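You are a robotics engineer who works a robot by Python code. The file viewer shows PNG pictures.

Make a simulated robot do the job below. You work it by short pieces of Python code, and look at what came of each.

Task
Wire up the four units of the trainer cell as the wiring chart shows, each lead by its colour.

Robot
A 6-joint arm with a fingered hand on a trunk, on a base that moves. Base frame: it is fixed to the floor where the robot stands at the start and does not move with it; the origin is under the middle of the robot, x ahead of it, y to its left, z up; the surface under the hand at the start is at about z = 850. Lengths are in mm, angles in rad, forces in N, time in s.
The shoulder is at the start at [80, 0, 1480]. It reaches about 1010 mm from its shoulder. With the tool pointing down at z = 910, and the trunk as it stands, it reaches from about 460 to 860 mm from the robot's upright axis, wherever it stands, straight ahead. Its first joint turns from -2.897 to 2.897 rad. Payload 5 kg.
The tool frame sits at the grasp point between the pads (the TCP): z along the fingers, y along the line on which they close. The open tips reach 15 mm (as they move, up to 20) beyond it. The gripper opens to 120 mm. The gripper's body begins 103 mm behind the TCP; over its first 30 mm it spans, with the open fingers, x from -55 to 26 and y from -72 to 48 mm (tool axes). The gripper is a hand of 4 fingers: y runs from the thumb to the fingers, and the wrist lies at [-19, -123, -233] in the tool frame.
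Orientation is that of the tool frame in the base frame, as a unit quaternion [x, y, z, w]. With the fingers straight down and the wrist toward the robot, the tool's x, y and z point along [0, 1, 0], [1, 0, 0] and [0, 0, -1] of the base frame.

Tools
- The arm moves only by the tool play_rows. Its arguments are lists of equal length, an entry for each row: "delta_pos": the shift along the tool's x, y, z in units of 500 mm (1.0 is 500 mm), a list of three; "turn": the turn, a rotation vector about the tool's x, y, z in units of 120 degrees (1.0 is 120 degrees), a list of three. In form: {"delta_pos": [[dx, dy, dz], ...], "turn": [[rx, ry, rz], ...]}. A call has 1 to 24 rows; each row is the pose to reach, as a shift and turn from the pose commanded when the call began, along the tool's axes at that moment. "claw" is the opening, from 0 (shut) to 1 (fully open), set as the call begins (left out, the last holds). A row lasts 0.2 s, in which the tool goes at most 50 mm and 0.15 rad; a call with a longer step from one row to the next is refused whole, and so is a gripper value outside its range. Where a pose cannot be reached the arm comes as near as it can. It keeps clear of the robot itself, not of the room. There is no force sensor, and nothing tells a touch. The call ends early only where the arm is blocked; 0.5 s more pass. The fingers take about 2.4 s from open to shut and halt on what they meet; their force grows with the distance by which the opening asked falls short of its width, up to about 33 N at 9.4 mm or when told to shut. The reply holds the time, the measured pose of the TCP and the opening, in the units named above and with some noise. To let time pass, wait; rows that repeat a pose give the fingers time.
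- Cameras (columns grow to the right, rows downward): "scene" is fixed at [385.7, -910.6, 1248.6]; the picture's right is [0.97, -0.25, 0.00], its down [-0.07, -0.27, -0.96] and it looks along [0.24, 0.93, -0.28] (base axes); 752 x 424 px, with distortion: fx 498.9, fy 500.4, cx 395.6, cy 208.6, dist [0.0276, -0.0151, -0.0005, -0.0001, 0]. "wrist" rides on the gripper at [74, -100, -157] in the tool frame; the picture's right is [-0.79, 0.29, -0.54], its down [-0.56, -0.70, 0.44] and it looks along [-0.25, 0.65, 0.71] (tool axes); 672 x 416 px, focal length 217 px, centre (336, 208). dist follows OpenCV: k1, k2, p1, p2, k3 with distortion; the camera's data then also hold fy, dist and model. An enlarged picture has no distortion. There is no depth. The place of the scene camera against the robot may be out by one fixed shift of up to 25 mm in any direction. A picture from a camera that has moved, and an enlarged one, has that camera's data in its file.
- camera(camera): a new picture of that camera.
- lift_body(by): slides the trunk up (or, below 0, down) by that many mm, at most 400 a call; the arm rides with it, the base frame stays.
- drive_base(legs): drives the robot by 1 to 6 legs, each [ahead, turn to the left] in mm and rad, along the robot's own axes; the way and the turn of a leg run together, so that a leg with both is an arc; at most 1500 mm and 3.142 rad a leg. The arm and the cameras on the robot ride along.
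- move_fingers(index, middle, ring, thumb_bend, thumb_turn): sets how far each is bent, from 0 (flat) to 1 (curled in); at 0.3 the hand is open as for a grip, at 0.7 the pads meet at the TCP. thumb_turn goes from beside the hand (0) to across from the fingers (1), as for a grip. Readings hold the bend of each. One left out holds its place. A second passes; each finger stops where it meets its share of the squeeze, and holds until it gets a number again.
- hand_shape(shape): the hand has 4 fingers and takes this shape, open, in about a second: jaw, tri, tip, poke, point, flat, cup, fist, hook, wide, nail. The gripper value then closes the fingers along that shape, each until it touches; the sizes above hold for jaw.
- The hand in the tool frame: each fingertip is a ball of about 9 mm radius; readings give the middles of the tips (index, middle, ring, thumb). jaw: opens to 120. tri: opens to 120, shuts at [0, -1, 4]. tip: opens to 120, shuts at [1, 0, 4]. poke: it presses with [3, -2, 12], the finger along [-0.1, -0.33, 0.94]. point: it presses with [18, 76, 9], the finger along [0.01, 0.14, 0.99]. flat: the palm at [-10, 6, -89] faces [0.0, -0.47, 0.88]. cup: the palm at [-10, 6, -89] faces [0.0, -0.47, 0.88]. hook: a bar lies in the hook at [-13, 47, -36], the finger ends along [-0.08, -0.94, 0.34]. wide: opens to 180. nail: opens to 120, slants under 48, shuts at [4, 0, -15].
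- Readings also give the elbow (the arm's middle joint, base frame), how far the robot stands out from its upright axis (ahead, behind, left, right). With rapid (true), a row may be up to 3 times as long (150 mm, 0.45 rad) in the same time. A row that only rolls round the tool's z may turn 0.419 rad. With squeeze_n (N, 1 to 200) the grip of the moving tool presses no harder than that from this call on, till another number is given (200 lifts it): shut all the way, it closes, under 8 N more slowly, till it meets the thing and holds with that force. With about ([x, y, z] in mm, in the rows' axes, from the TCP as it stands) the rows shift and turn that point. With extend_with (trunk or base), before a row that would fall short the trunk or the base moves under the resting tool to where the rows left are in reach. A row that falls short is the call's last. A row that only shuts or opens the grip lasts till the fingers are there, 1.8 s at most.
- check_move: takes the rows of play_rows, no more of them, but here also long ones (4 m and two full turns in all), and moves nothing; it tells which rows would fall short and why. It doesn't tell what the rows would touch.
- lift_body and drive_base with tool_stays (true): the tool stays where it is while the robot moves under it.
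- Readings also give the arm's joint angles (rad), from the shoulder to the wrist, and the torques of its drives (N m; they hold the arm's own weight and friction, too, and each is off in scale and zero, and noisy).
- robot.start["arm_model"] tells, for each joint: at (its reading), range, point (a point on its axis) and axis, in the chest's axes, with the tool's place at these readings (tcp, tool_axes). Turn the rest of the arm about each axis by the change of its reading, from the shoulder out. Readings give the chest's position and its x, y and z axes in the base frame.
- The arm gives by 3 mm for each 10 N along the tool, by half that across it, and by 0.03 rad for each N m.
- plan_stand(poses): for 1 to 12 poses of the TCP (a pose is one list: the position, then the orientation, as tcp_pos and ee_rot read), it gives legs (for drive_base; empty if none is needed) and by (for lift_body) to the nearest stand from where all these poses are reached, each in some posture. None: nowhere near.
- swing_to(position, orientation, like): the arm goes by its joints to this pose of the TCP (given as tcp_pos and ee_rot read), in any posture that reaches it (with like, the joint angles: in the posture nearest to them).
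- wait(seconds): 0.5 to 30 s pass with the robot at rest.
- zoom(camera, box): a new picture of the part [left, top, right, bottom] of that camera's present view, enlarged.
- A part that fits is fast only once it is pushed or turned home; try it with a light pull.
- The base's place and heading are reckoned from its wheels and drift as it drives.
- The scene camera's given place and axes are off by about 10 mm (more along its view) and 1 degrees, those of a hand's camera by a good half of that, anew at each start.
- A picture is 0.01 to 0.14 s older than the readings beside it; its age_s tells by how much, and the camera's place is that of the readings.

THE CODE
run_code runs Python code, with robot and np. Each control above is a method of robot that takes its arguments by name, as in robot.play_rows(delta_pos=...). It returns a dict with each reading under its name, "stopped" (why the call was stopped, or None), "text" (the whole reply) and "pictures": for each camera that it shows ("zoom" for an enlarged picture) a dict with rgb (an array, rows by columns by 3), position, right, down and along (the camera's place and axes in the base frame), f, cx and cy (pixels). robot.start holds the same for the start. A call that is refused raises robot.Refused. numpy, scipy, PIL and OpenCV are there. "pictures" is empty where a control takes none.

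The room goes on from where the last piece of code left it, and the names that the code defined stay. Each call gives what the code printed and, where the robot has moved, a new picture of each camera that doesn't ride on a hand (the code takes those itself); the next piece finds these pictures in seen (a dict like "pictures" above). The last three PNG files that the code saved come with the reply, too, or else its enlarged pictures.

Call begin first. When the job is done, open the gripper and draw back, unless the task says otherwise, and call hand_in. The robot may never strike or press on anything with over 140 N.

Request:
begin()

```text
The code runs in /workdir/runs/start0.
clock: 0.0
tcp_pos: [683.3, -208.1, 1272.6]
ee_rot: [0.707, 0.707, 0.0, 0.0]
grip_width: 119.3
shape: jaw
bend: [0.3, 0.3, 0.3, 0.3, 0.97]
fingertips: [[7.4, 68.6, 3.9], [-14.5, 68.9, 5.2], [-35.8, 69.5, 0.4], [0.1, -69.3, 1.9]]
joint angles: [0.443, 0.827, 0.0, 1.782, 0.286, -1.995, -0.241]
joint torques: [-1.5, 22.18, 0.86, 5.72, 0.03, 1.47, 0.4]
elbow: [375.9, -139.4, 1234.2]
trunk travel left (down, up): [-759.0, 81.0]
robot x, y, heading: [-0.4, -2.9, 0.003]
stands out: [776.0, 296.0, 338.0, 338.0]
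chest position: [-0.7, 0.3, 1479.9]
chest axes: [[1.0, 0.0, -0.0001], [0.0, 1.0, 0.0001], [0.0001, -0.0001, 1.0]]
at 0 s; pictures: scene
```

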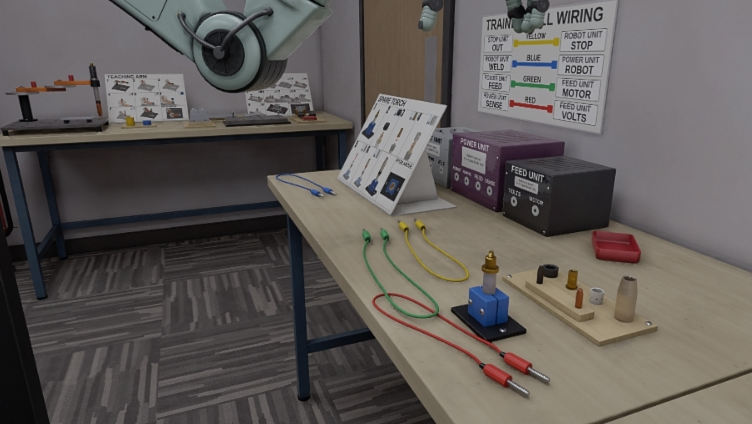

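```python
from PIL import Image
import cv2, json
print(robot.start.keys())
print(robot.start['arm_model'])
print({k:v for k,v in robot.start['pictures']['scene'].items() if k!='rgb'})
r=robot.camera(camera='wrist')
print(r['text'])
print({k:v for k,v in r['pictures']['wrist'].items() if k!='rgb'})
Image.fromarray(r['pictures']['wrist']['rgb']).save('w.png')
z=robot.zoom(camera='scene',box=[470,0,630,140])
print({k:v for k,v in z['pictures']['zoom'].items() if k!='rgb'})
Image.fromarray(z['pictures']['zoom']['rgb']).save('z1.png')
z=robot.zoom(camera='scene',box=[400,110,630,240])
Image.fromarray(z['pictures']['zoom']['rgb']).save('z2.png')
```

```text
dict_keys(['stopped', 'text', 'clock', 'tcp_pos', 'ee_rot', 'grip_width', 'shape', 'bend', 'fingertips', 'joint angles', 'joint torques', 'elbow', 'trunk travel left (down, up)', 'robot x, y, heading', 'stands out', 'chest position', 'chest axes', 'pictures', 'arm_model'])
{'at': [0.44262, 0.82729, 0.0, 1.78146, 0.28641, -1.99509, -0.2412], 'range': [[-2.86234, 2.86234], [-1.15192, 2.16421], [0.0, 0.0], [0.03491, 2.56563], [-2.86234, 2.86234], [-2.00713, 2.00713], [-3.00197, 3.00197]], 'point': [[79.8, 0.1, 105.1], [79.8, 0.1, 0.1], [161.1, -38.4, -82.6], [374.3, -139.5, -247.0], [454.4, -177.4, -172.9], [560.4, -227.7, 26.1], [602.6, -227.7, -29.8]], 'axis': [[0.0001, -0.0001, -1.0], [-0.4283, -0.9036, 0.0], [0.0, 0.0, 0.0], [-0.4283, -0.9036, 0.0], [0.4589, -0.2175, 0.8614], [-0.1909, -0.9711, -0.1435], [0.6019, -0.0004, -0.7986]], 'slides': [False, False, False, False, False, False, False], 'tcp': [683.4, -208.3, -206.8], 'tool_axes': [[0.0002, 1.0, -0.0003], [1.0, -0.0002, 0.0001], [0.0001, -0.0003, -1.0]]}
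{'position': array([ 385.7, -910.6, 1248.6]), 'right': array([ 0.9687, -0.2483,  0.    ]), 'down': array([-0.0687, -0.2679, -0.961 ]), 'along': array([ 0.2387,  0.9309, -0.2765]), 'f': 498.9, 'cx': 395.6, 'cy': 208.6, 'fy': 500.4, 'dist': array([ 0.0276, -0.0151, -0.0005, -0.0001,  0.    ]), 'model': 'radial', 'age_s': 0.068}
taken
{'position': array([ 584.5, -132.8, 1429.4]), 'right': array([ 0.2888, -0.7891,  0.5422]), 'down': array([-0.6994, -0.5606, -0.4434]), 'along': array([ 0.6537, -0.2511, -0.7138]), 'f': 216.9, 'cx': 336.0, 'cy': 208.0, 'age_s': 0.047}
{'position': array([ 385.7, -910.6, 1248.6]), 'right': array([ 0.9687, -0.2483,  0.    ]), 'down': array([-0.0687, -0.2679, -0.961 ]), 'along': array([ 0.2387,  0.9309, -0.2765]), 'f': 1510.7, 'cx': -89.1, 'cy': 626.2, 'age_s': 0.068}
at 0 s; pictures: w.png, z1.png, z2.png
```

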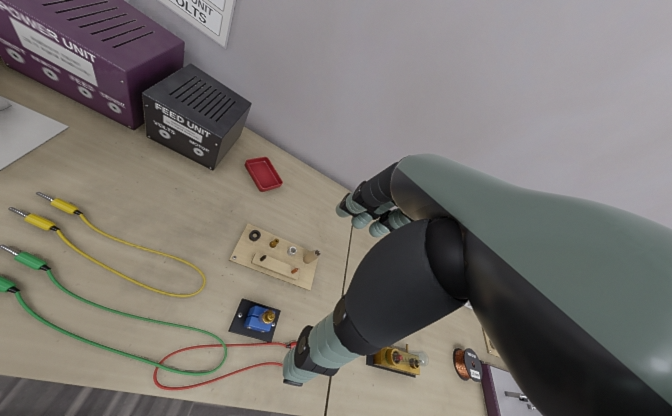

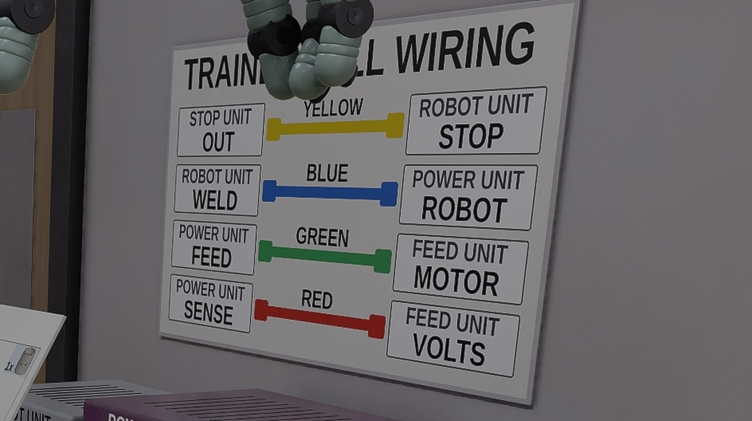

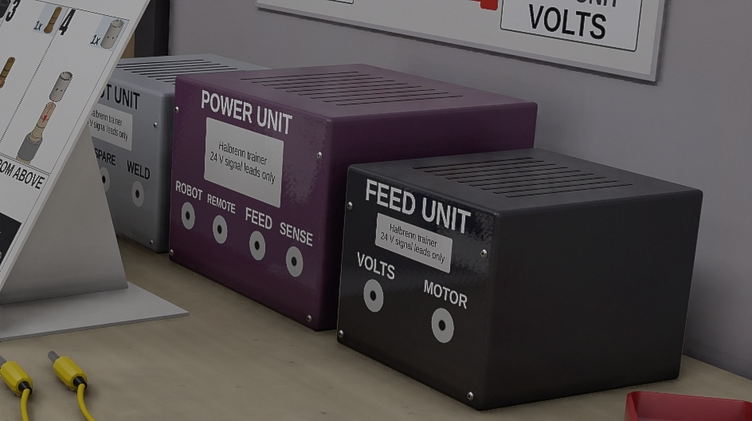

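```python
from scipy.spatial.transform import Rotation as Rot, Slerp
np.set_printoptions(precision=3,suppress=True,linewidth=160)
SC=robot.start['pictures']['scene']
def ray(p,u,v):
    fy=p.get('fy',p['f'])
    if 'dist' in p and p.get('dist') is not None:
        K=np.array([[p['f'],0,p['cx']],[0,fy,p['cy']],[0,0,1.]])
        x,y=cv2.undistortPoints(np.array([[[u,v]]],float),K,np.array(p['dist'],float))[0,0]
    else:
        x,y=(u-p['cx'])/p['f'],(v-p['cy'])/fy
    d=np.array(p['along'])+x*np.array(p['right'])+y*np.array(p['down'])
    return np.array(p['position'],float),d/np.linalg.norm(d)
def onz(p,u,v,z=850):
    o,d=ray(p,u,v); return o+d*(z-o[2])/d[2]
def onx(p,u,v,x):
    o,d=ray(p,u,v); return o+d*(x-o[0])/d[0]
def proj(p,X):
    X=np.array(X,float)-np.array(p['position'])
    z=X@np.array(p['along']); 
    return np.array([p['cx']+p['f']*(X@np.array(p['right']))/z,p['cy']+p.get('fy',p['f'])*(X@np.array(p['down']))/z])
def tri(obs):
    A=np.zeros((3,3));b=np.zeros(3);R=[]
    for p,u,v in obs:
        o,d=ray(p,u,v);M=np.eye(3)-np.outer(d,d);A+=M;b+=M@o;R.append((o,M))
    X=np.linalg.solve(A,b)
    return X,[float(np.linalg.norm(M@(X-o))) for o,M in R]
for n,(u,v) in dict(feedFL=(503,215),feedFR=(546,236),feedBR=(609,226),powFL=(451,190),powFR=(497,212),signFR=(390,214),signFL=(338,180),signBR=(455,207),tableFar=(267,177),tableEdge=(437,423),red1=(495,375),red2=(516,362),gr1=(366,236),gr2=(384,235),ye1=(404,226),ye2=(420,225),bl1=(314,193),bl2=(328,191),torch=(488,322)).items():
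    print(n,onz(SC,u,v))
z=robot.zoom(camera='scene',box=[260,80,470,250])
Image.fromarray(z['pictures']['zoom']['rgb']).save('z1.png')
z=robot.zoom(camera='scene',box=[440,320,580,410])
Image.fromarray(z['pictures']['zoom']['rgb']).save('z2.png')
z=robot.zoom(camera='scene',box=[340,200,480,290])
Image.fromarray(z['pictures']['zoom']['rgb']).save('z3.png')
```

```text
feedFL [1001.425  295.808  850.   ]
feedFR [1023.256  108.872  850.   ]
feedBR [1220.4    138.918  850.   ]
powFL [963.041 601.184 850.   ]
powFR [998.173 326.794 850.   ]
signFR [701.23  382.719 850.   ]
signFL [621.043 842.808 850.   ]
signBR [902.054 404.584 850.   ]
tableFar [374.308 956.558 850.   ]
tableEdge [ 553.736 -448.46   850.   ]
red1 [ 659.196 -379.541  850.   ]
red2 [ 700.783 -358.777  850.   ]
gr1 [600.642 216.907 850.   ]
gr2 [644.636 213.253 850.   ]
ye1 [710.609 269.321 850.   ]
ye2 [753.017 267.068 850.   ]
bl1 [519.113 673.301 850.   ]
bl2 [566.234 688.76  850.   ]
torch [ 710.319 -245.259  850.   ]
at 0 s; pictures: z1.png, z2.png, z3.png
```

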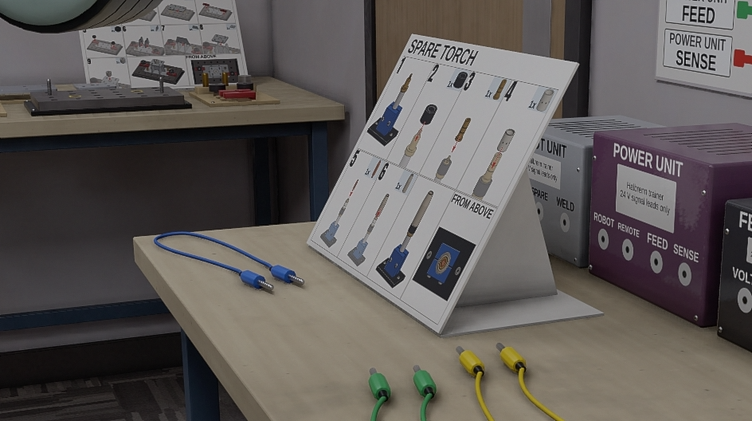

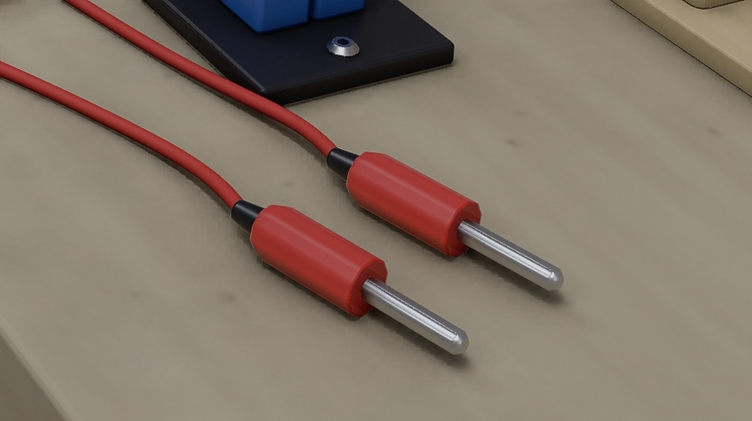

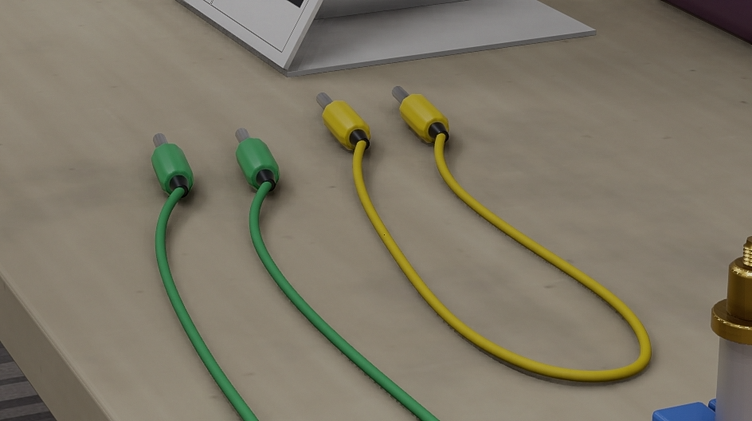

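```python
AM=robot.start['arm_model']
Q0=np.array(AM['at']);PT=np.array(AM['point']);AX=np.array(AM['axis']);RG=np.array(AM['range'])
T0=np.array(AM['tcp']);R0=np.array(AM['tool_axes']).T
def fk(q,chain=False):
    R=np.eye(3);t=np.zeros(3);pts=[]
    for i in range(7):
        pts.append(R@PT[i]+t)
        if i==2: continue
        Ri=Rot.from_rotvec(AX[i]/np.linalg.norm(AX[i])*(q[i]-Q0[i])).as_matrix()
        t=R@(PT[i]-Ri@PT[i])+t;R=R@Ri
    if chain: return np.array(pts+[R@T0+t])
    return R@T0+t,R@R0
print(fk(Q0), fk(Q0,True))
print(fk(np.zeros(7),True),fk(np.zeros(7))[1])
ST=dict(robot.start)
def upd(r):
    global ST
    for k in r:
        if k not in('pictures',): ST[k]=r[k]
    return r
def pose():
    return np.array(ST['tcp_pos'],float),Rot.from_quat(ST['ee_rot']).as_matrix()
r=robot.wait(seconds=0.5);print(r.keys());print(r['text'])
```

```text
(array([ 683.4, -208.3, -206.8]), array([[ 0.,  1.,  0.],
       [ 1., -0., -0.],
       [-0.,  0., -1.]])) [[  79.8    0.1  105.1]
 [  79.8    0.1    0.1]
 [ 161.1  -38.4  -82.6]
 [ 374.3 -139.5 -247. ]
 [ 454.4 -177.4 -172.9]
 [ 560.4 -227.7   26.1]
 [ 602.6 -227.7  -29.8]
 [ 683.4 -208.3 -206.8]]
[[   79.8       0.1     105.1  ]
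 [   79.797     0.094     0.1  ]
 [   79.805     0.12   -122.093]
 [  118.494     0.065  -407.06 ]
 [   79.803     0.12   -515.901]
 [   79.836     0.056  -746.914]
 [   79.895     0.088  -816.954]
 [   37.921    19.545 -1006.937]] [[ 0.     0.799 -0.602]
 [ 1.    -0.    -0.   ]
 [-0.    -0.602 -0.799]]
dict_keys(['stopped', 'text', 'clock', 'tcp_pos', 'ee_rot', 'grip_width', 'shape', 'bend', 'fingertips', 'joint angles', 'joint torques', 'elbow', 'trunk travel left (down, up)', 'robot x, y, heading', 'stands out', 'chest position', 'chest axes', 'pictures'])
clock: 0.5
tcp_pos: [683.2, -208.1, 1272.6]
ee_rot: [0.707, 0.707, 0.0, 0.0]
grip_width: 119.3
shape: jaw
bend: [0.3, 0.3, 0.3, 0.3, 0.97]
fingertips: [[7.4, 68.6, 3.9], [-14.5, 68.9, 5.2], [-35.8, 69.5, 0.4], [0.1, -69.3, 1.9]]
joint angles: [0.443, 0.827, 0.0, 1.782, 0.286, -1.995, -0.241]
joint torques: [-1.17, 22.26, -0.02, 6.61, 0.08, 1.15, 0.35]
elbow: [375.9, -139.4, 1234.2]
trunk travel left (down, up): [-759.0, 81.0]
robot x, y, heading: [-0.4, -2.9, 0.003]
stands out: [776.0, 296.0, 338.0, 338.0]
chest position: [-0.8, 0.3, 1479.9]
chest axes: [[1.0, 0.0, -0.0001], [0.0, 1.0, 0.0001], [0.0001, -0.0001, 1.0]]
at 1 s; pictures: scene
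```

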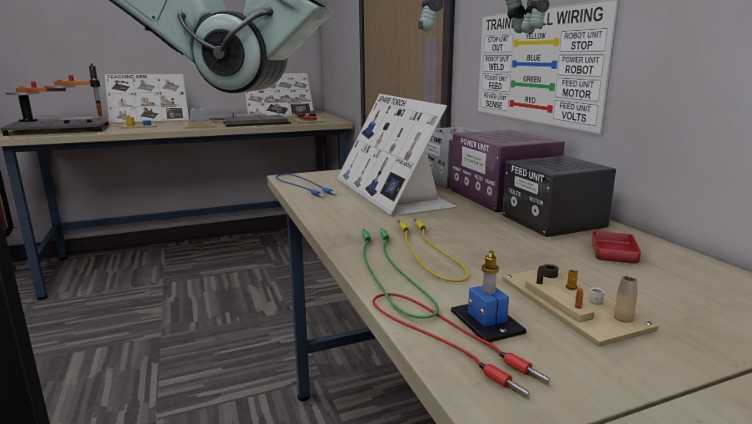

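```python
from scipy.optimize import least_squares
IDX=[0,1,3,4,5,6]
def chest(st=None):
    st=st or ST
    return np.array(st['chest position'],float),np.array(st['chest axes'],float).T
def ik(p,R,q0=None,ch=None):
    cp,cR=ch if ch is not None else chest()
    pc=cR.T@(np.array(p,float)-cp);Rc=cR.T@R
    q0=np.array(ST['joint angles'] if q0 is None else q0,float)
    def f(x):
        q=np.zeros(7);q[IDX]=x;t,Rr=fk(q)
        return np.r_[t-pc,300*Rot.from_matrix(Rr@Rc.T).as_rotvec()]
    x0=np.clip(q0[IDX],RG[IDX,0]+1e-3,RG[IDX,1]-1e-3)
    s=least_squares(f,x0,bounds=(RG[IDX,0],RG[IDX,1]),max_nfev=60)
    q=np.zeros(7);q[IDX]=s.x
    return q,float(np.linalg.norm(s.fun))
def ikall(p,R,ch=None,n=12):
    out=[];rs=np.random.RandomState(0)
    for k in range(n):
        q0=rs.uniform(RG[:,0],RG[:,1]) if k else None
        if k: q0[0]=rs.uniform(-1,1)
        q,e=ik(p,R,q0,ch)
        if e<1 and not any(np.abs(q-o).max()<.05 for o in out): out.append(q)
    return out
def rows_to(p0,R0_,p1,R1,step=40,astep=0.13):
    d=np.array(p1,float)-p0;rv=Rot.from_matrix(R0_.T@R1).as_rotvec()
    n=int(max(1,np.ceil(np.linalg.norm(d)/step),np.ceil(np.linalg.norm(rv)/astep)))
    return [(p0+d*k/n,R0_@Rot.from_rotvec(rv*k/n).as_matrix()) for k in range(1,n+1)]
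CMD=[*pose()]
def sync():
    CMD[0],CMD[1]=pose()
def play(ps,**kw):
    r=None
    for i in range(0,len(ps),24):
        c=ps[i:i+24];p0,Rr=CMD
        dp=[(Rr.T@(p-p0)/500).tolist() for p,R in c]
        tu=[(Rot.from_matrix(Rr.T@R).as_rotvec()/np.radians(120)).tolist() for p,R in c]
        r=upd(robot.play_rows(delta_pos=dp,turn=tu,**kw))
        CMD[0],CMD[1]=c[-1][0].copy(),c[-1][1].copy()
        if r['stopped']:
            print('STOPPED',r['stopped']);sync();return r
    return r
def move(p=None,R=None,step=40,astep=0.13,fresh=False,quiet=False,**kw):
    if fresh: sync()
    p=CMD[0] if p is None else np.array(p,float);R=CMD[1] if R is None else R
    r=play(rows_to(CMD[0],CMD[1],p,R,step,astep),**kw)
    pp,RR=pose()
    if not quiet: print('at',pp,'err',pp-p,'ang %.3f'%np.linalg.norm(Rot.from_matrix(RR@R.T).as_rotvec()),'q',ST['joint angles'],'w',ST['grip_width'])
    return r
def swing(p,R,like=None):
    kw={} if like is None else dict(like=[float(x) for x in like])
    r=upd(robot.swing_to(position=[float(x) for x in p],orientation=Rot.from_matrix(R).as_quat().tolist(),**kw));sync()
    print('swing',r['stopped'],ST['tcp_pos'],ST['joint angles']);return r
RD=np.array([[0,1,0],[1,0,0],[0,0,-1.]])
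def Rz(a): return Rot.from_euler('z',a,degrees=True).as_matrix()
def Ry(a): return Rot.from_euler('y',a,degrees=True).as_matrix()
def Rx(a): return Rot.from_euler('x',a,degrees=True).as_matrix()
PICS={}
def shot(name,cam='wrist',box=None,save=True):
    r=robot.camera(camera=cam) if box is None else robot.zoom(camera=cam,box=[float(b) for b in box])
    p=r['pictures'][cam if box is None else 'zoom'];p['tcp']=pose();PICS[name]=p
    if save: Image.fromarray(p['rgb']).save(name+'.png')
    return p
CP=np.array([74,-100,-157.])
w=r0=robot.camera(camera='wrist')['pictures']['wrist']
p,R=pose()
CP=R.T@(w['position']-p);CR=R.T@np.array([w['right'],w['down'],w['along']]).T
print(CP,CR)
for yaw in (0,30,45,60):
  for pit in (0,-20,-30):
    Rt=Rz(yaw)@Ry(pit)@RD
    print(yaw,pit,Rt@CR[:,2],ik([650,250,1300],Rt))
```

```text
[  75.2  -98.8 -156.8] [[-0.789 -0.56  -0.251]
 [ 0.289 -0.7    0.654]
 [-0.542  0.443  0.714]]
0 0 [ 0.654 -0.251 -0.714] (array([-0.48 ,  0.805,  0.   ,  1.874, -0.329, -2.007,  0.23 ]), 27.336015403032984)
0 -20 [ 0.858 -0.251 -0.447] (array([-0.55 ,  0.643,  0.   ,  2.107, -0.467, -1.804,  0.206]), 1.644078209174343e-11)
0 -30 [ 0.923 -0.251 -0.291] (array([-0.584,  0.53 ,  0.   ,  2.178, -0.533, -1.602,  0.234]), 3.9526068664520276e-13)
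30 0 [ 0.692  0.109 -0.714] (array([-0.343,  0.818,  0.   ,  1.871,  0.129, -2.007, -0.085]), 19.55812197300296)
30 -20 [ 0.869  0.212 -0.447] (array([-0.317,  0.634,  0.   ,  2.131,  0.176, -1.777, -0.077]), 3.8773344046696904e-13)
30 -30 [ 0.925  0.244 -0.291] (array([-0.303,  0.515,  0.   ,  2.213,  0.203, -1.568, -0.088]), 2.282835245941987e-13)
45 0 [ 0.64   0.285 -0.714] (array([-0.285,  0.841,  0.   ,  1.812,  0.343, -2.007, -0.25 ]), 18.758109984582696)
45 -20 [ 0.785  0.429 -0.447] (array([-0.216,  0.665,  0.   ,  2.051,  0.48 , -1.777, -0.23 ]), 2.5959635278231306e-13)
45 -30 [ 0.83   0.475 -0.291] (array([-0.181,  0.554,  0.   ,  2.122,  0.55 , -1.58 , -0.258]), 4.243123413030368e-13)
60 0 [ 0.544  0.44  -0.714] (array([-0.24 ,  0.873,  0.   ,  1.719,  0.53 , -2.007, -0.429]), 21.789641152779566)
60 -20 [ 0.647  0.618 -0.447] (array([-0.143,  0.717,  0.   ,  1.919,  0.743, -1.798, -0.402]), 3.237382655498483e-13)
60 -30 [ 0.679  0.674 -0.291] (array([-0.098,  0.619,  0.   ,  1.972,  0.847, -1.623, -0.44 ]), 4.737623701374211e-13)
at 1 s; pictures: none, as the robot has not moved
```

```python
move([660,-150,1320],Ry(-20)@RD)
move([680,200,1330],Rz(50)@Ry(-15)@RD)
shot('a1')
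```

```text
at [ 660.  -150.5 1322.8] err [ 0.  -0.5  2.8] ang 0.005 q [0.414, 0.668, 0.0, 2.176, 0.356, -1.869, -0.124] w 119.8
at [ 679.1  201.8 1329.2] err [-0.9  1.8 -0.8] ang 0.007 q [-0.105, 0.822, 0.0, 1.89, 0.616, -1.904, -0.316] w 119.8
at 4 s; pictures: scene, a1.png
```

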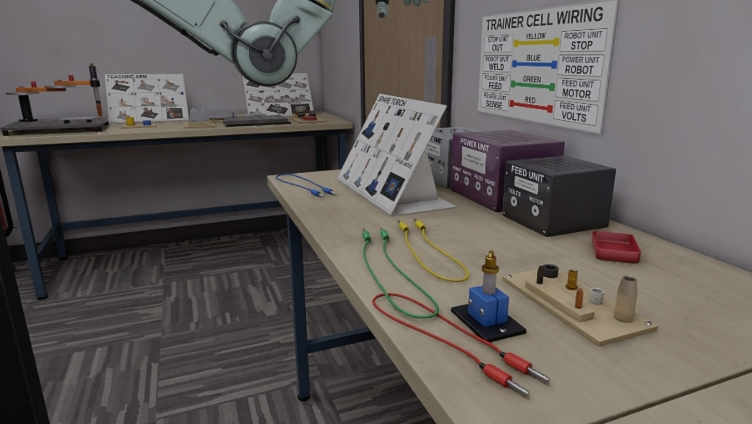

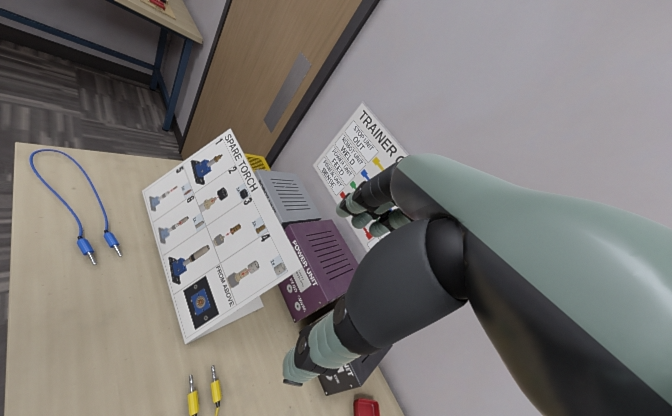

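```python
a=PICS['a1']
for n,(u,v) in dict(signFR=(186,343),signFL=(142,192),signBR=(263,305),tableC=(15,143),tableE=(6,410),powFR=(294,322),bl1=(85,248),bl2=(111,241),ye1=(193,402),ye2=(216,391)).items():
    print(n,onz(a,u,v))
for n,s,w in [('signFR',(390,214),(186,343)),('signFL',(338,180),(142,192)),('signBR',(455,207),(263,305)),('signTR',(447,106),(291,274)),('signTL',(379,94),(230,128)),('tableC',(267,177),(15,143)),('powFR',(497,212),(294,322))]:
    print(n,tri([(SC,*s),(a,*w)]))
for P in ([830,330,1330],[850,400,1350],[780,450,1350]):
  for yaw in (60,80,100):
    Rt=Rz(yaw)@Ry(-5)@RD
    print(P,yaw,Rt@CR[:,2],P+Rt@CP,ik(P,Rt))
```

```text
signFR [663.927 257.076 850.   ]
signFL [588.78  667.323 850.   ]
signBR [847.875 291.786 850.   ]
tableC [371.557 778.515 850.   ]
tableE [451.635 244.283 850.   ]
powFR [926.806 222.388 850.   ]
bl1 [501.153 498.339 850.   ]
bl2 [538.282 513.681 850.   ]
ye1 [668.329 151.028 850.   ]
ye2 [708.664 150.612 850.   ]
signFR (array([661.885, 248.661, 890.556]), [6.556764459258052, 6.5567644592579])
signFL (array([587.943, 623.689, 900.048]), [3.658425473742, 3.658425473741976])
signBR (array([843.055, 282.337, 883.271]), [11.281694799641228, 11.28169479964135])
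signTR (array([ 791.331,  258.949, 1139.301]), [25.54990866299061, 25.549908662990557])
signTL (array([ 718.285,  620.032, 1159.916]), [7.49418992893528, 7.494189928935213])
tableC (array([379.711, 731.602, 896.602]), [4.2647023721145505, 4.264702372114374])
powFR (array([927.402, 215.715, 878.733]), [16.619912409524343, 16.619912409524154])
[830, 330, 1330] 60 [ 0.574  0.492 -0.654] [ 708.83   270.527 1477.592] (array([-0.273,  1.335,  0.   ,  0.732,  0.489, -1.503, -0.663]), 3.5929469851915017e-13)
[830, 330, 1330] 80 [ 0.371  0.659 -0.654] [ 736.478  232.671 1477.592] (array([-0.243,  1.567,  0.   ,  0.208,  0.663, -1.424, -1.126]), 14.238367579775044)
[830, 330, 1330] 100 [ 0.124  0.746 -0.654] [ 775.407  206.555 1477.592] (array([-0.235,  1.564,  0.   ,  0.208,  0.73 , -1.568, -1.409]), 51.468707497090655)
[850, 400, 1350] 60 [ 0.574  0.492 -0.654] [ 728.83   340.527 1497.592] (array([-0.356,  1.592,  0.   ,  0.208,  0.47 , -1.202, -0.72 ]), 13.111713594010268)
[850, 400, 1350] 80 [ 0.371  0.659 -0.654] [ 756.478  302.671 1497.592] (array([-0.324,  1.584,  0.   ,  0.208,  0.634, -1.324, -1.058]), 44.88460020289663)
[850, 400, 1350] 100 [ 0.124  0.746 -0.654] [ 795.407  276.555 1497.592] (array([-0.311,  1.581,  0.   ,  0.208,  0.717, -1.466, -1.35 ]), 81.43788199200172)
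[780, 450, 1350] 60 [ 0.574  0.492 -0.654] [ 658.83   390.527 1497.592] (array([-0.454,  1.355,  0.   ,  0.75 ,  0.386, -1.471, -0.504]), 6.045467333690691e-13)
[780, 450, 1350] 80 [ 0.371  0.659 -0.654] [ 686.478  352.671 1497.592] (array([-0.414,  1.594,  0.   ,  0.208,  0.603, -1.358, -0.972]), 9.347709462375338)
[780, 450, 1350] 100 [ 0.124  0.746 -0.654] [ 725.407  326.555 1497.592] (array([-0.396,  1.588,  0.   ,  0.208,  0.707, -1.494, -1.271]), 45.27768505784295)
at 4 s; pictures: none, as the robot has not moved
```

```python
move([800,380,1330],Rz(60)@Ry(0)@RD)
shot('a2')
shot('a2z',box=[130,90,400,330])
```

```text
at [ 797.8  381.2 1331.5] err [-2.2  1.2  1.5] ang 0.006 q [-0.375, 1.372, 0.0, 0.695, 0.384, -1.541, -0.578] w 119.9
at 6 s; pictures: scene, a2.png, a2z.png
```

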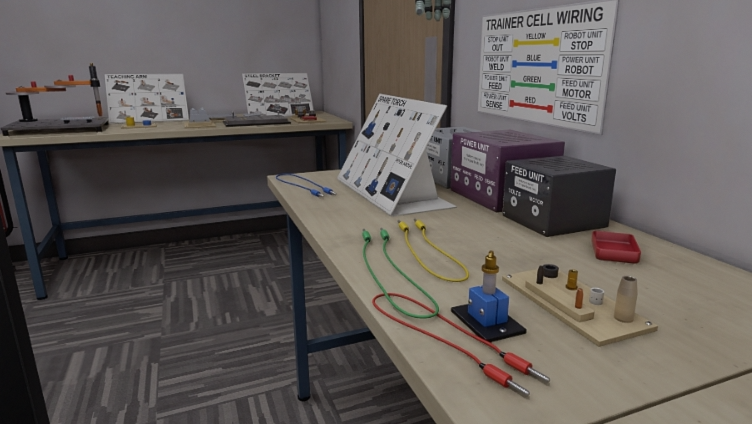

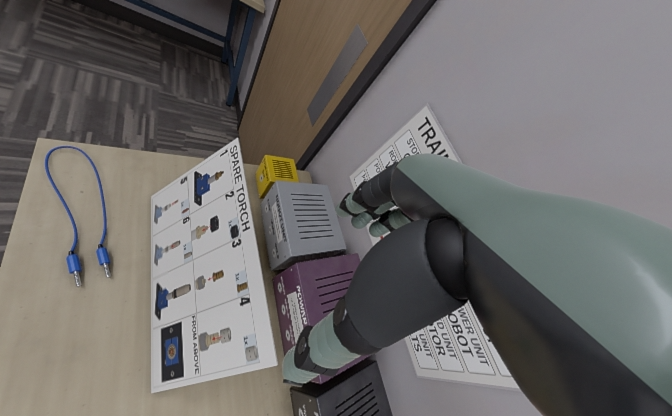

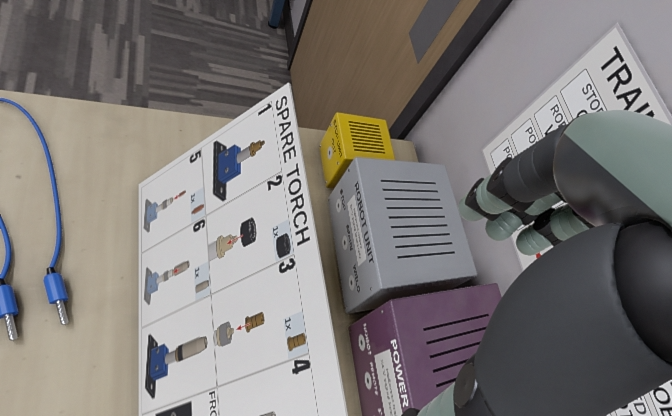

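```python
a=PICS['a1'];b=PICS['a2']
for n,s,w in [('signFR',(186,343),(152,392)),('signFL',(142,192),(151,197)),('signTR',(291,274),(276,365)),('signTL',(230,128),(238,138)),('tableC',(15,143),(37,138)),('bl1tip',(95,264),(80,287)),('bl2tip',(121,256),(110,278))]:
    print(n,tri([(a,*s),(b,*w)]))
shot('z1',box=[240,140,340,300])
shot('z2',cam='scene',box=[360,80,480,230])
```

```text
signFR (array([663.157, 254.847, 858.119]), [1.209628797573666, 1.2096287975737379])
signFL (array([588.884, 667.929, 849.242]), [0.0513412503697669, 0.051341250369983264])
signTR (array([ 819.166,  281.015, 1072.117]), [10.10609862034712, 10.10609862034735])
signTL (array([ 741.898,  701.295, 1107.127]), [1.1997048311725829, 1.1997048311728005])
tableC (array([370.535, 782.165, 846.648]), [0.14376114474234772, 0.14376114474255636])
bl1tip (array([520.585, 452.377, 860.033]), [2.5529825020986516, 2.5529825020987955])
bl2tip (array([557.871, 468.124, 857.671]), [2.6647099520875486, 2.664709952087454])
at 6 s; pictures: z1.png, z2.png
```

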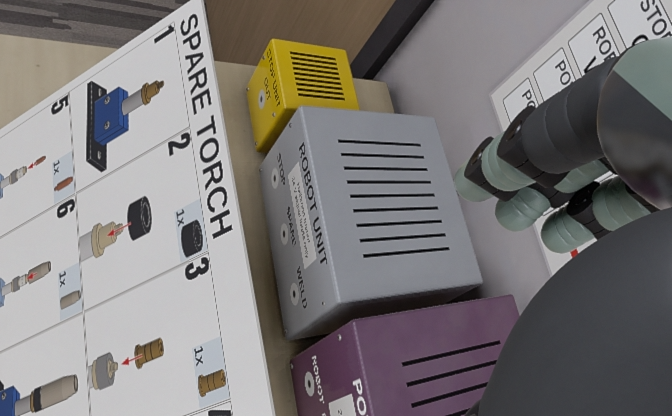

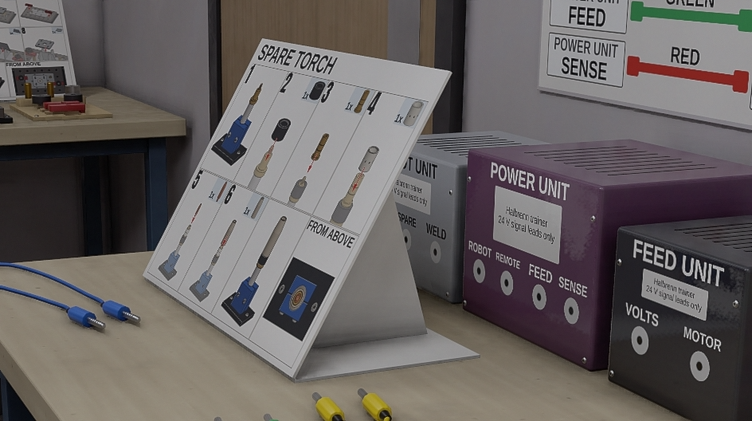

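```python
TH=10.2
N=Rz(TH)@np.array([1.,0,0]);T=Rz(TH)@np.array([0,1.,0]);Z=np.array([0,0,1.])
def W(n,t,z): return N*n+T*t+Z*z
def TF(p): return np.array([p@N,p@T,p[2]])
def okpose(p,R):
    q,e=ik(p,R);c=fk(q,True)+chest()[0]
    return e,q,np.array([TF(x) for x in c[3:]])
for P,Rt in [(W(830,30,1220),Rz(80)@Ry(-15)@RD),(W(830,30,1220),Rz(70)@Ry(-25)@RD),(W(800,0,1150),Rz(30)@Ry(-25)@RD)]:
    print(okpose(P,Rt),TF(P+Rt@CP))
```

```text
(3.1101801913650755e-13, array([ 0.005,  1.132,  0.   ,  0.761,  0.893, -1.64 , -1.214]), array([[ 457.421,  -83.819, 1342.192],
       [ 570.992, -104.793, 1340.   ],
       [ 786.424, -144.729, 1413.221],
       [ 805.531,  -92.891, 1370.17 ],
       [ 830.049,   30.123, 1220.169]])) [ 712.459  -71.684 1345.886]
(2.285476233407296e-13, array([ 0.041,  0.948,  0.   ,  1.05 ,  1.002, -1.521, -1.052]), array([[ 423.577,  -90.446, 1273.882],
       [ 535.939, -115.397, 1283.661],
       [ 741.25 , -161.131, 1379.173],
       [ 772.398, -107.655, 1346.373],
       [ 830.049,   30.123, 1220.169]])) [ 686.631  -66.835 1320.354]
(1.8713147537507246e-13, array([-0.036,  0.518,  0.   ,  1.665,  0.461, -1.193, -0.425]), array([[ 311.777,  -46.942, 1145.584],
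       [ 421.983,  -62.602, 1176.449],
       [ 609.156,  -89.347, 1309.182],
       [ 667.369,  -68.36 , 1276.372],
       [ 800.062,    0.157, 1150.149]])) [ 627.929   17.976 1250.354]
at 6 s; pictures: none, as the robot has not moved
```

```python
move(W(830,30,1300),Rz(70)@Ry(-10)@RD)
shot('a3')
move(W(860,-20,1180),Rz(70)@Ry(-20)@RD)
shot('a4')
shot('a4z',box=[120,100,400,340])
```

```text
at [ 811.1  176.8 1299.8] err [-0.47   0.294 -0.2  ] ang 0.008 q [-0.024, 1.164, 0.0, 0.986, 0.766, -1.717, -0.908] w 119.9
at [ 850.1  133.2 1178.3] err [ 0.15   0.591 -1.7  ] ang 0.004 q [0.079, 1.115, 0.0, 0.627, 0.949, -1.443, -1.279] w 119.9
at 9 s; pictures: scene, a3.png, a4.png, a4z.png
```

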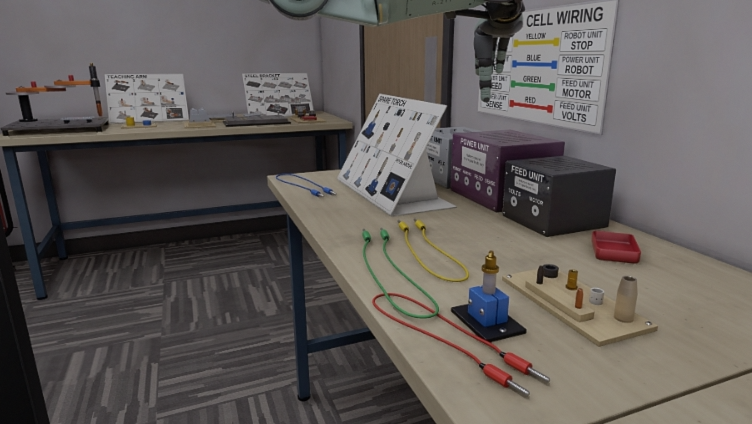

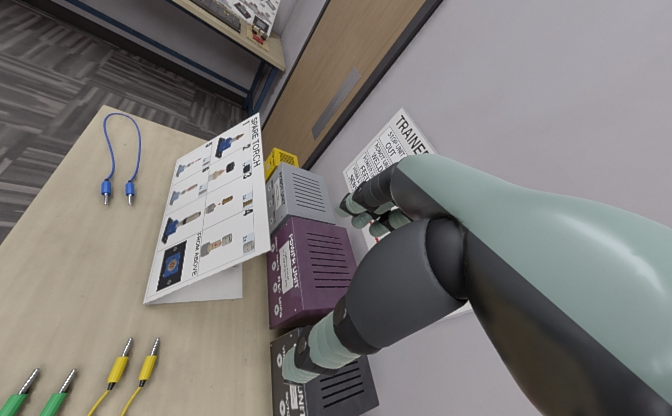

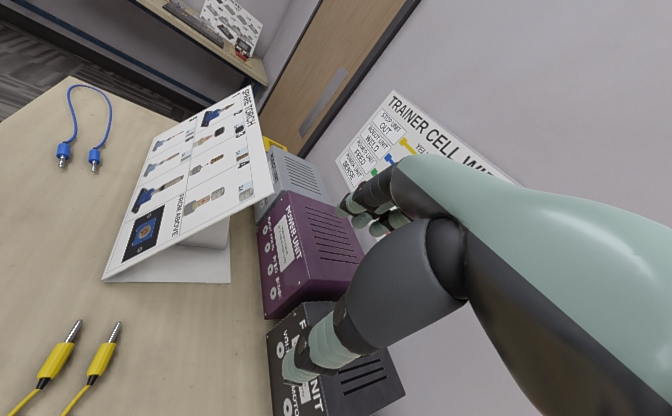

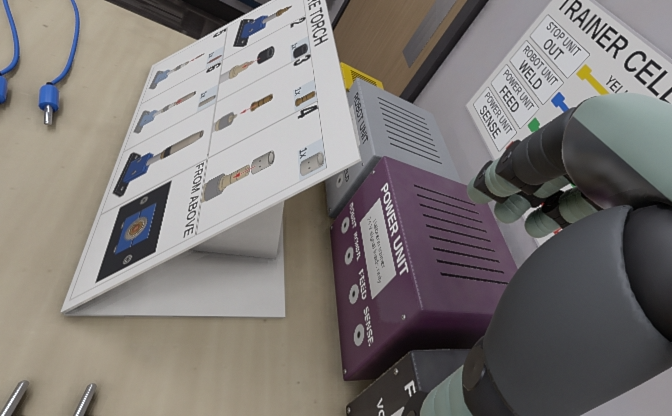

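```python
import time
def hires(name,k=3,box=(0,0,672,416),save=True):
    # stitched k-times picture of the wrist camera
    tw,th=672/k,416/k
    l,t,r_,b=box
    nx=int(np.ceil((r_-l)/tw-1e-6));ny=int(np.ceil((b-t)/th-1e-6))
    out=np.zeros((ny*416,nx*672,3),np.uint8);ps=[]
    for j in range(ny):
        for i in range(nx):
            bx=[l+i*tw,t+j*th,l+(i+1)*tw,t+(j+1)*th]
            p=robot.zoom(camera='wrist',box=bx)['pictures']['zoom']
            ps.append((i,j,p))
    p0=ps[0][2];f=p0['f']
    for i,j,p in ps:
        s=f/p['f']
        M=np.array([[s,0,p0['cx']-s*p['cx']],[0,s,p0['cy']-s*p['cy']]])
        wimg=cv2.warpAffine(p['rgb'],M,(out.shape[1],out.shape[0]),flags=cv2.INTER_LINEAR,borderMode=cv2.BORDER_REPLICATE)
        m=cv2.warpAffine(np.ones(p['rgb'].shape[:2],np.uint8),M,(out.shape[1],out.shape[0]),flags=cv2.INTER_NEAREST)>0
        out[m]=wimg[m]
    P=dict(p0);P['rgb']=out;P['tcp']=pose();P['tiles']=[(p['f'],p['cx'],p['cy'],p['rgb'].shape,p['position']) for _,_,p in ps]
    PICS[name]=P
    if save: Image.fromarray(out).save(name+'.png')
    return P
t0=time.time()
P=hires('h1',k=2,box=(0,0,336,416));print(time.time()-t0,P['tiles'])
move(W(800,-60,1120),Rz(35)@Ry(-25)@RD)
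P=hires('h2',k=2);print(P['tiles'])
```

```text
2.8524363040924072 [(433.9, 672.0, 416.0, (416, 672, 3), array([ 730.6,   20.9, 1290.2])), (433.9, 672.0, 0.0, (416, 672, 3), array([ 730.6,   20.9, 1290.2]))]
at [ 797.6   82.6 1120.8] err [-0.382 -0.016  0.8  ] ang 0.003 q [0.098, 0.541, 0.0, 1.529, 0.667, -1.199, -0.66] w 119.9
[(433.9, 672.0, 416.0, (416, 672, 3), array([ 627.5,   53.6, 1221.1])), (433.9, 0.0, 416.0, (416, 672, 3), array([ 627.5,   53.6, 1221.1])), (433.9, 672.0, 0.0, (416, 672, 3), array([ 627.5,   53.6, 1221.1])), (433.9, 0.0, 0.0, (416, 672, 3), array([ 627.5,   53.6, 1221.1]))]
at 10 s; pictures: scene, h1.png, h2.png
```

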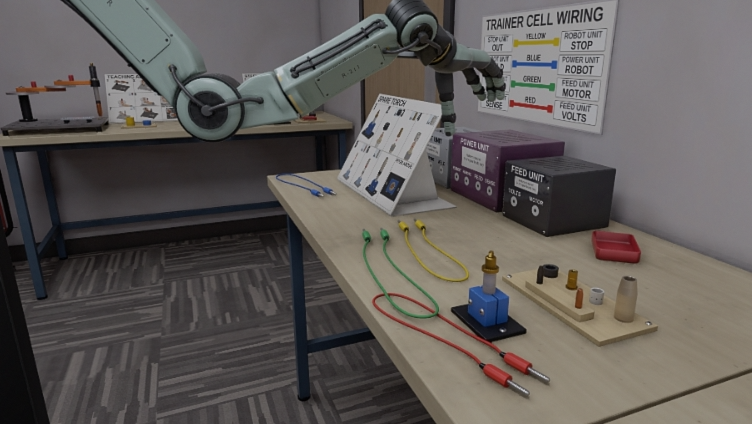

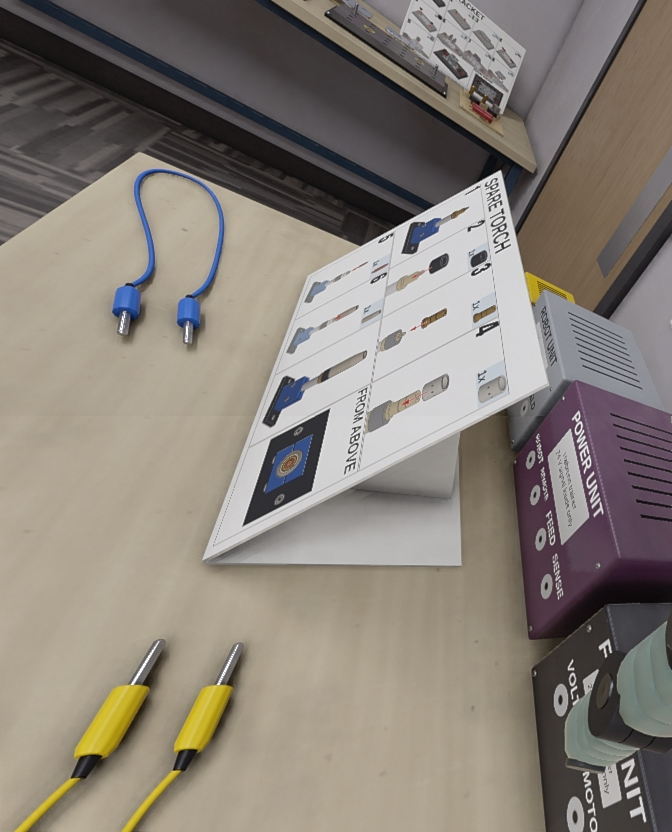

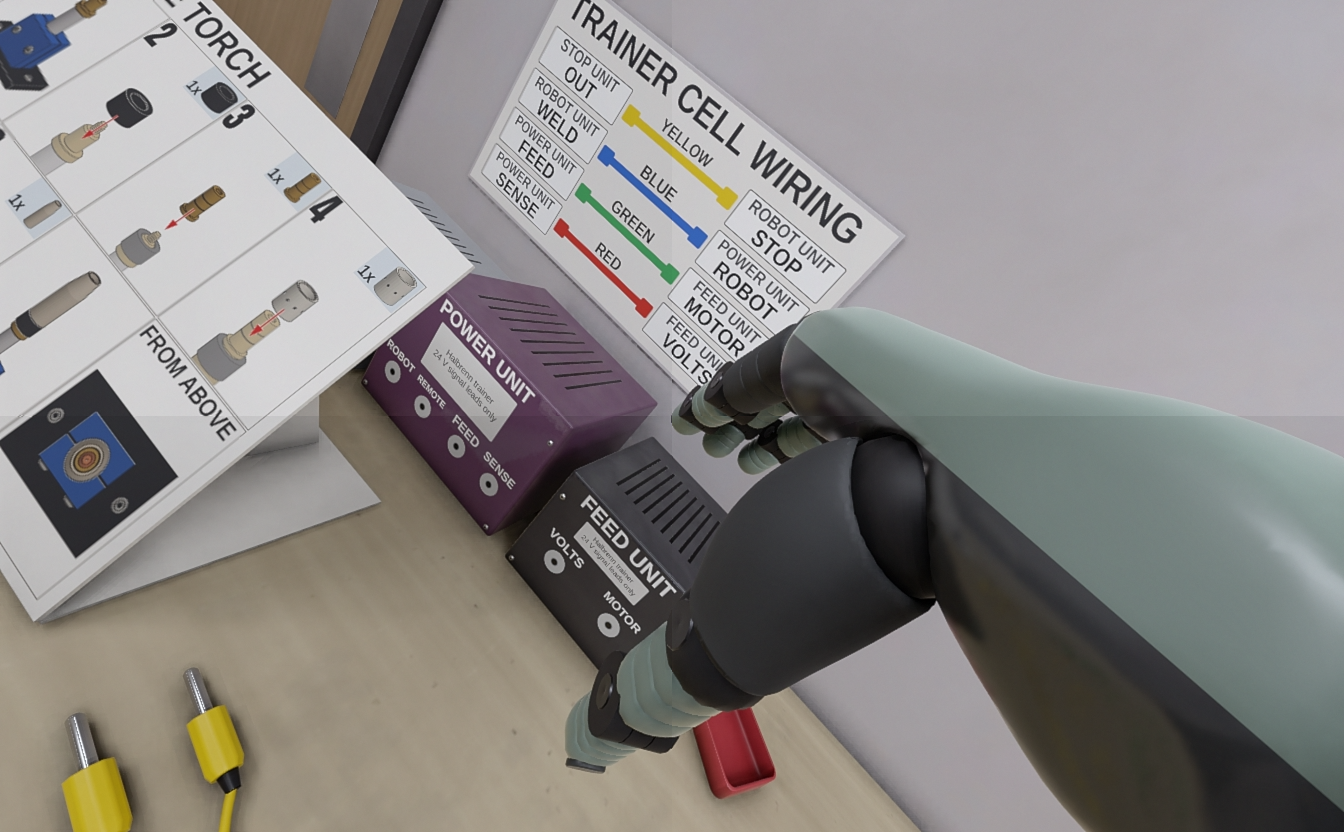

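```python
h1,h2=PICS['h1'],PICS['h2']
S={}
for n,s,w in [('ROBOT',(530,461),(392,372)),('REMOTE',(535,494),(422,407)),('FEED',(541,538),(456,446)),('SENSE',(547,586),(489,484)),('VOLTS',(561,700),(555,561)),('MOTOR',(576,815),(608,625)),('sFR',(204,559),(36,621)),('sTR',(548,385),(472,267)),('sBR',(461,564),(380,502)),('y1',(162,641),(76,715)),('y2',(240,645),(191,670)),('legBR',(451,497),(319,443))]:
    X,e=tri([(h1,*s),(h2,*w)]);S[n]=X;print(n,TF(X),np.round(e,2))
def wcam():
    p,R=pose();Rc=R@CR
    return dict(position=p+R@CP,right=Rc[:,0],down=Rc[:,1],along=Rc[:,2],f=216.9,cx=336.,cy=208.)
def zoomat(X,name='z',half=56,save=False,cam='wrist'):
    if cam=='wrist': u,v=proj(wcam(),X);Wd,Hh=672,416
    else: u,v=proj(SCC,X);Wd,Hh=752,424
    hh=half*Hh/Wd
    u=np.clip(u,half,Wd-half);v=np.clip(v,hh,Hh-hh)
    return shot(name,cam=cam,box=[u-half,v-hh,u+half,v+hh],save=save)
def rect(p,X,ex,ey,size=(40,40),s=10):
    # rectified patch of the plane through X spanned by ex (picture right), ey (picture down)
    a=(np.arange(int(size[0]*s))-size[0]*s/2+.5)/s;b=(np.arange(int(size[1]*s))-size[1]*s/2+.5)/s
    A,B=np.meshgrid(a,b);Pw=np.array(X)+A[...,None]*ex+B[...,None]*ey-np.array(p['position'])
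    z=Pw@np.array(p['along'])
    u=p['cx']+p['f']*(Pw@np.array(p['right']))/z;v=p['cy']+p.get('fy',p['f'])*(Pw@np.array(p['down']))/z
    return cv2.remap(p['rgb'],(u-.5).astype(np.float32),(v-.5).astype(np.float32),cv2.INTER_LINEAR)
ims=[]
for n in ['ROBOT','REMOTE','FEED','SENSE','VOLTS','MOTOR']:
    p=zoomat(S[n]);ims.append(rect(p,S[n],-T,-Z))
Image.fromarray(np.vstack([np.hstack(ims[:3]),np.hstack(ims[3:])])).save('r.png')
```

```text
ROBOT [975.817 270.322 874.94 ] [5.12 5.12]
REMOTE [976.685 216.422 873.065] [3.47 3.47]
FEED [976.591 154.807 871.884] [3.66 3.66]
SENSE [975.266  96.202 871.813] [4. 4.]
VOLTS [972.627 -14.478 871.235] [4.07 4.07]
MOTOR [973.99  -98.488 865.893] [3.25 3.25]
sFR [702.515 146.168 830.609] [3.72 3.72]
sTR [ 864.531  146.768 1098.842] [3.17 3.17]
sBR [904.018 147.497 822.446] [3.47 3.47]
y1 [697.064  84.439 829.926] [4.47 4.47]
y2 [738.871  77.611 828.959] [4.52 4.52]
legBR [892.203 231.419 827.069] [2.74 2.74]
at 10 s; pictures: r.png
```

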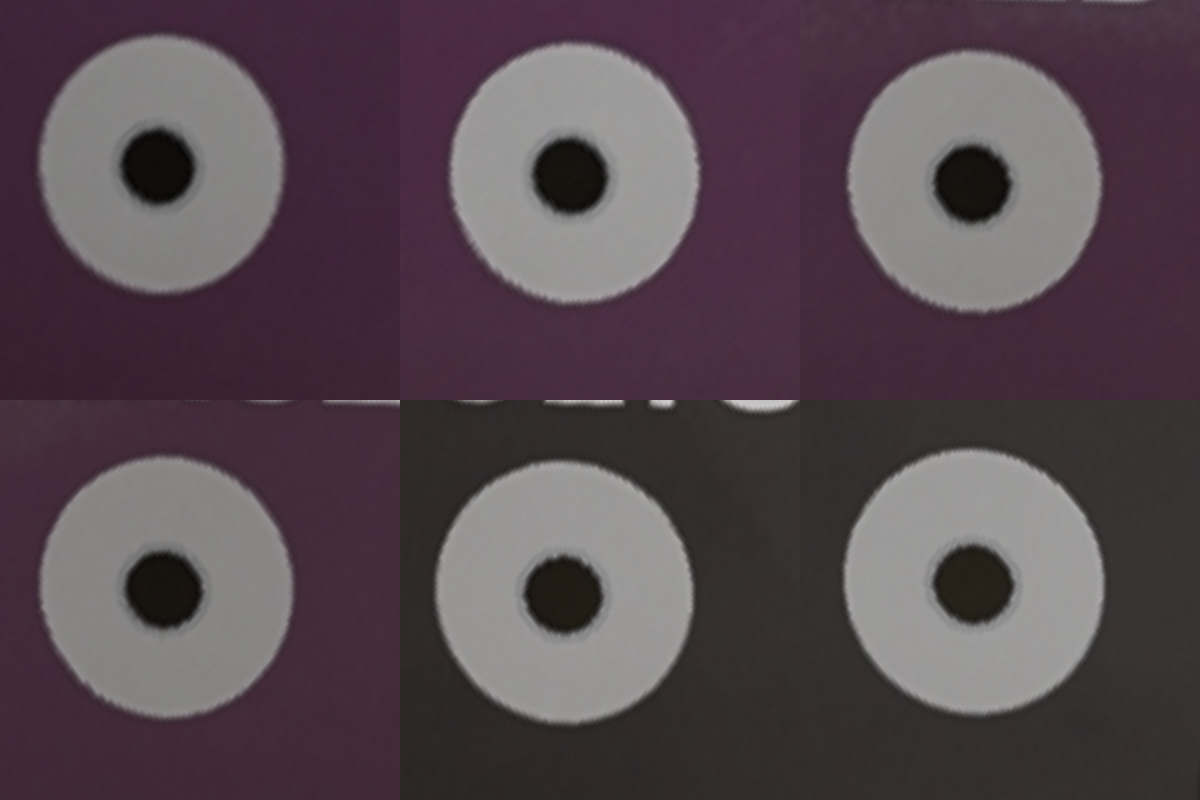

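```python
from scipy import ndimage as ndi
def ringcentre(p,X,size=60,s=8,nrm=None):
    im=rect(p,X,-T,-Z,(size,size),s).astype(np.float32)
    g=im[...,1];g=cv2.GaussianBlur(g,(0,0),1.2)
    best=None
    thr0,_=cv2.threshold(g.astype(np.uint8),0,255,cv2.THRESH_OTSU)
    for thr in (thr0,):
        m=g>thr
        lab,n=ndi.label(m)
        for k in range(1,n+1):
            mk=lab==k;A=mk.sum()/s/s
            if A<200 or A>800: continue
            fm=ndi.binary_fill_holes(mk);hole=(fm&~mk)
            if hole.sum()/s/s<15: continue
            cs,_=cv2.findContours(fm.astype(np.uint8),cv2.RETR_EXTERNAL,cv2.CHAIN_APPROX_NONE)
            c=cs[0][:,0].astype(float);(cx,cy),(a,b),an=cv2.fitEllipse(c.astype(np.float32))
            fill=fm.sum()/(np.pi*(a+1)*(b+1)/4)
            rr=np.hypot(c[:,0]-cx,c[:,1]-cy)
            if abs(fill-1)>.03 or rr.std()/rr.mean()>.09: continue
            yy,xx=np.nonzero(fm);cx,cy=xx.mean(),yy.mean()
            d=np.hypot(cx-size*s/2,cy-size*s/2)
            hy,hx=np.nonzero(hole)
            if best is None or d<best[0]: best=(d,cx,cy,a/s,b/s,hx.mean(),hy.mean())
    if best is None: return None
    _,cx,cy,a,b,hx,hy=best
    Y=np.array(X)+(-T)*((cx+.5)/s-size/2)+(-Z)*((cy+.5)/s-size/2)
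    return Y,(a,b),((hx-cx)/s,(hy-cy)/s)
OBS=[]
def campose(p): return np.array(p['position'],float),np.array([p['right'],p['down'],p['along']],float).T
def sight(names,tag):
    got=[]
    for n in names:
        u,v=proj(wcam(),S[n])
        if not(10<u<662 and 10<v<406): continue
        p=zoomat(S[n]);o=ringcentre(p,S[n])
        if o is None: continue
        uv=proj(p,o[0]);xy=np.array([(uv[0]-p['cx'])/p['f'],(uv[1]-p['cy'])/p['f']])
        OBS.append(dict(n=n,tag=tag,xy=xy,cam=campose(p),q=np.array(ST['joint angles']),tcp=pose()));got.append((n,np.round(o[1],1),np.round(o[2],2)))
    print(tag,got)
R6=['ROBOT','REMOTE','FEED','SENSE','VOLTS','MOTOR']
sight(R6,'c0')
views=[(W(800,-150,1120),Rz(10)@Ry(-25)@RD),(W(850,-200,1120),Rz(-20)@Ry(-15)@RD),(W(860,-120,1130),Rz(50)@Ry(-10)@RD),(W(780,-60,1150),Rz(70)@Ry(-30)@RD),(W(800,-100,1200),Rz(20)@Ry(-45)@RD),(W(800,-150,1150),Rz(10)@Rx(-20)@Ry(-20)@RD),(W(780,-100,1130),Rz(10)@Rx(25)@Ry(-25)@RD)]
for P,Rt in views:
    e,q,c=okpose(P,Rt);print(round(e,1),q,c[:,2],c[:,1])
```

```text
c0 [('ROBOT', array([24.2, 25.6]), array([-0.4 ,  0.29])), ('REMOTE', array([24.7, 25.8]), array([-0.45,  0.3 ])), ('FEED', array([25. , 25.9]), array([-0.22,  0.28])), ('SENSE', array([25., 26.]), array([-0.28,  0.3 ])), ('VOLTS', array([25.4, 26.2]), array([-0.11,  0.29])), ('MOTOR', array([25.6, 26.5]), array([-0.09,  0.3 ]))]
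0.0 [ 0.115  0.484  0.     1.625  0.293 -1.063 -0.285] [1138.207 1160.722 1279.058 1246.218 1119.919] [ -78.647 -111.354 -168.776 -168.971 -150.029]
0.0 [ 0.006  0.714  0.     1.312 -0.293 -1.164  0.336] [1198.374 1211.478 1313.092 1269.991 1119.917] [ -68.017  -88.907 -126.819 -154.551 -200.029]
0.0 [ 0.145  1.02   0.     0.774  0.692 -1.345 -1.019] [1300.593 1286.906 1337.943 1290.211 1129.91 ] [-130.5   -166.836 -238.364 -205.569 -120.028]
0.0 [ 0.211  0.803  0.     1.07   1.147 -1.566 -1.239] [1225.89  1221.373 1290.159 1262.833 1149.914] [-135.213 -178.895 -262.482 -206.762  -60.027]
0.0 [ 0.123  0.404  0.     1.754  0.64  -0.854 -0.526] [1121.584 1149.68  1277.678 1267.98  1199.915] [ -71.95  -105.065 -162.043 -150.228 -100.023]
0.0 [-0.003  0.533  0.     1.681 -0.044 -1.182 -0.369] [1149.777 1184.119 1322.74  1286.927 1149.919] [ -55.834  -74.968 -107.175 -120.396 -150.027]
0.0 [ 0.155  0.438  0.     1.661  0.559 -1.102 -0.046] [1128.316 1149.656 1265.917 1236.161 1129.917] [ -81.86  -118.912 -184.208 -170.516 -100.028]
at 10 s; pictures: 044_zoom.png, 045_zoom.png, 046_zoom.png
```

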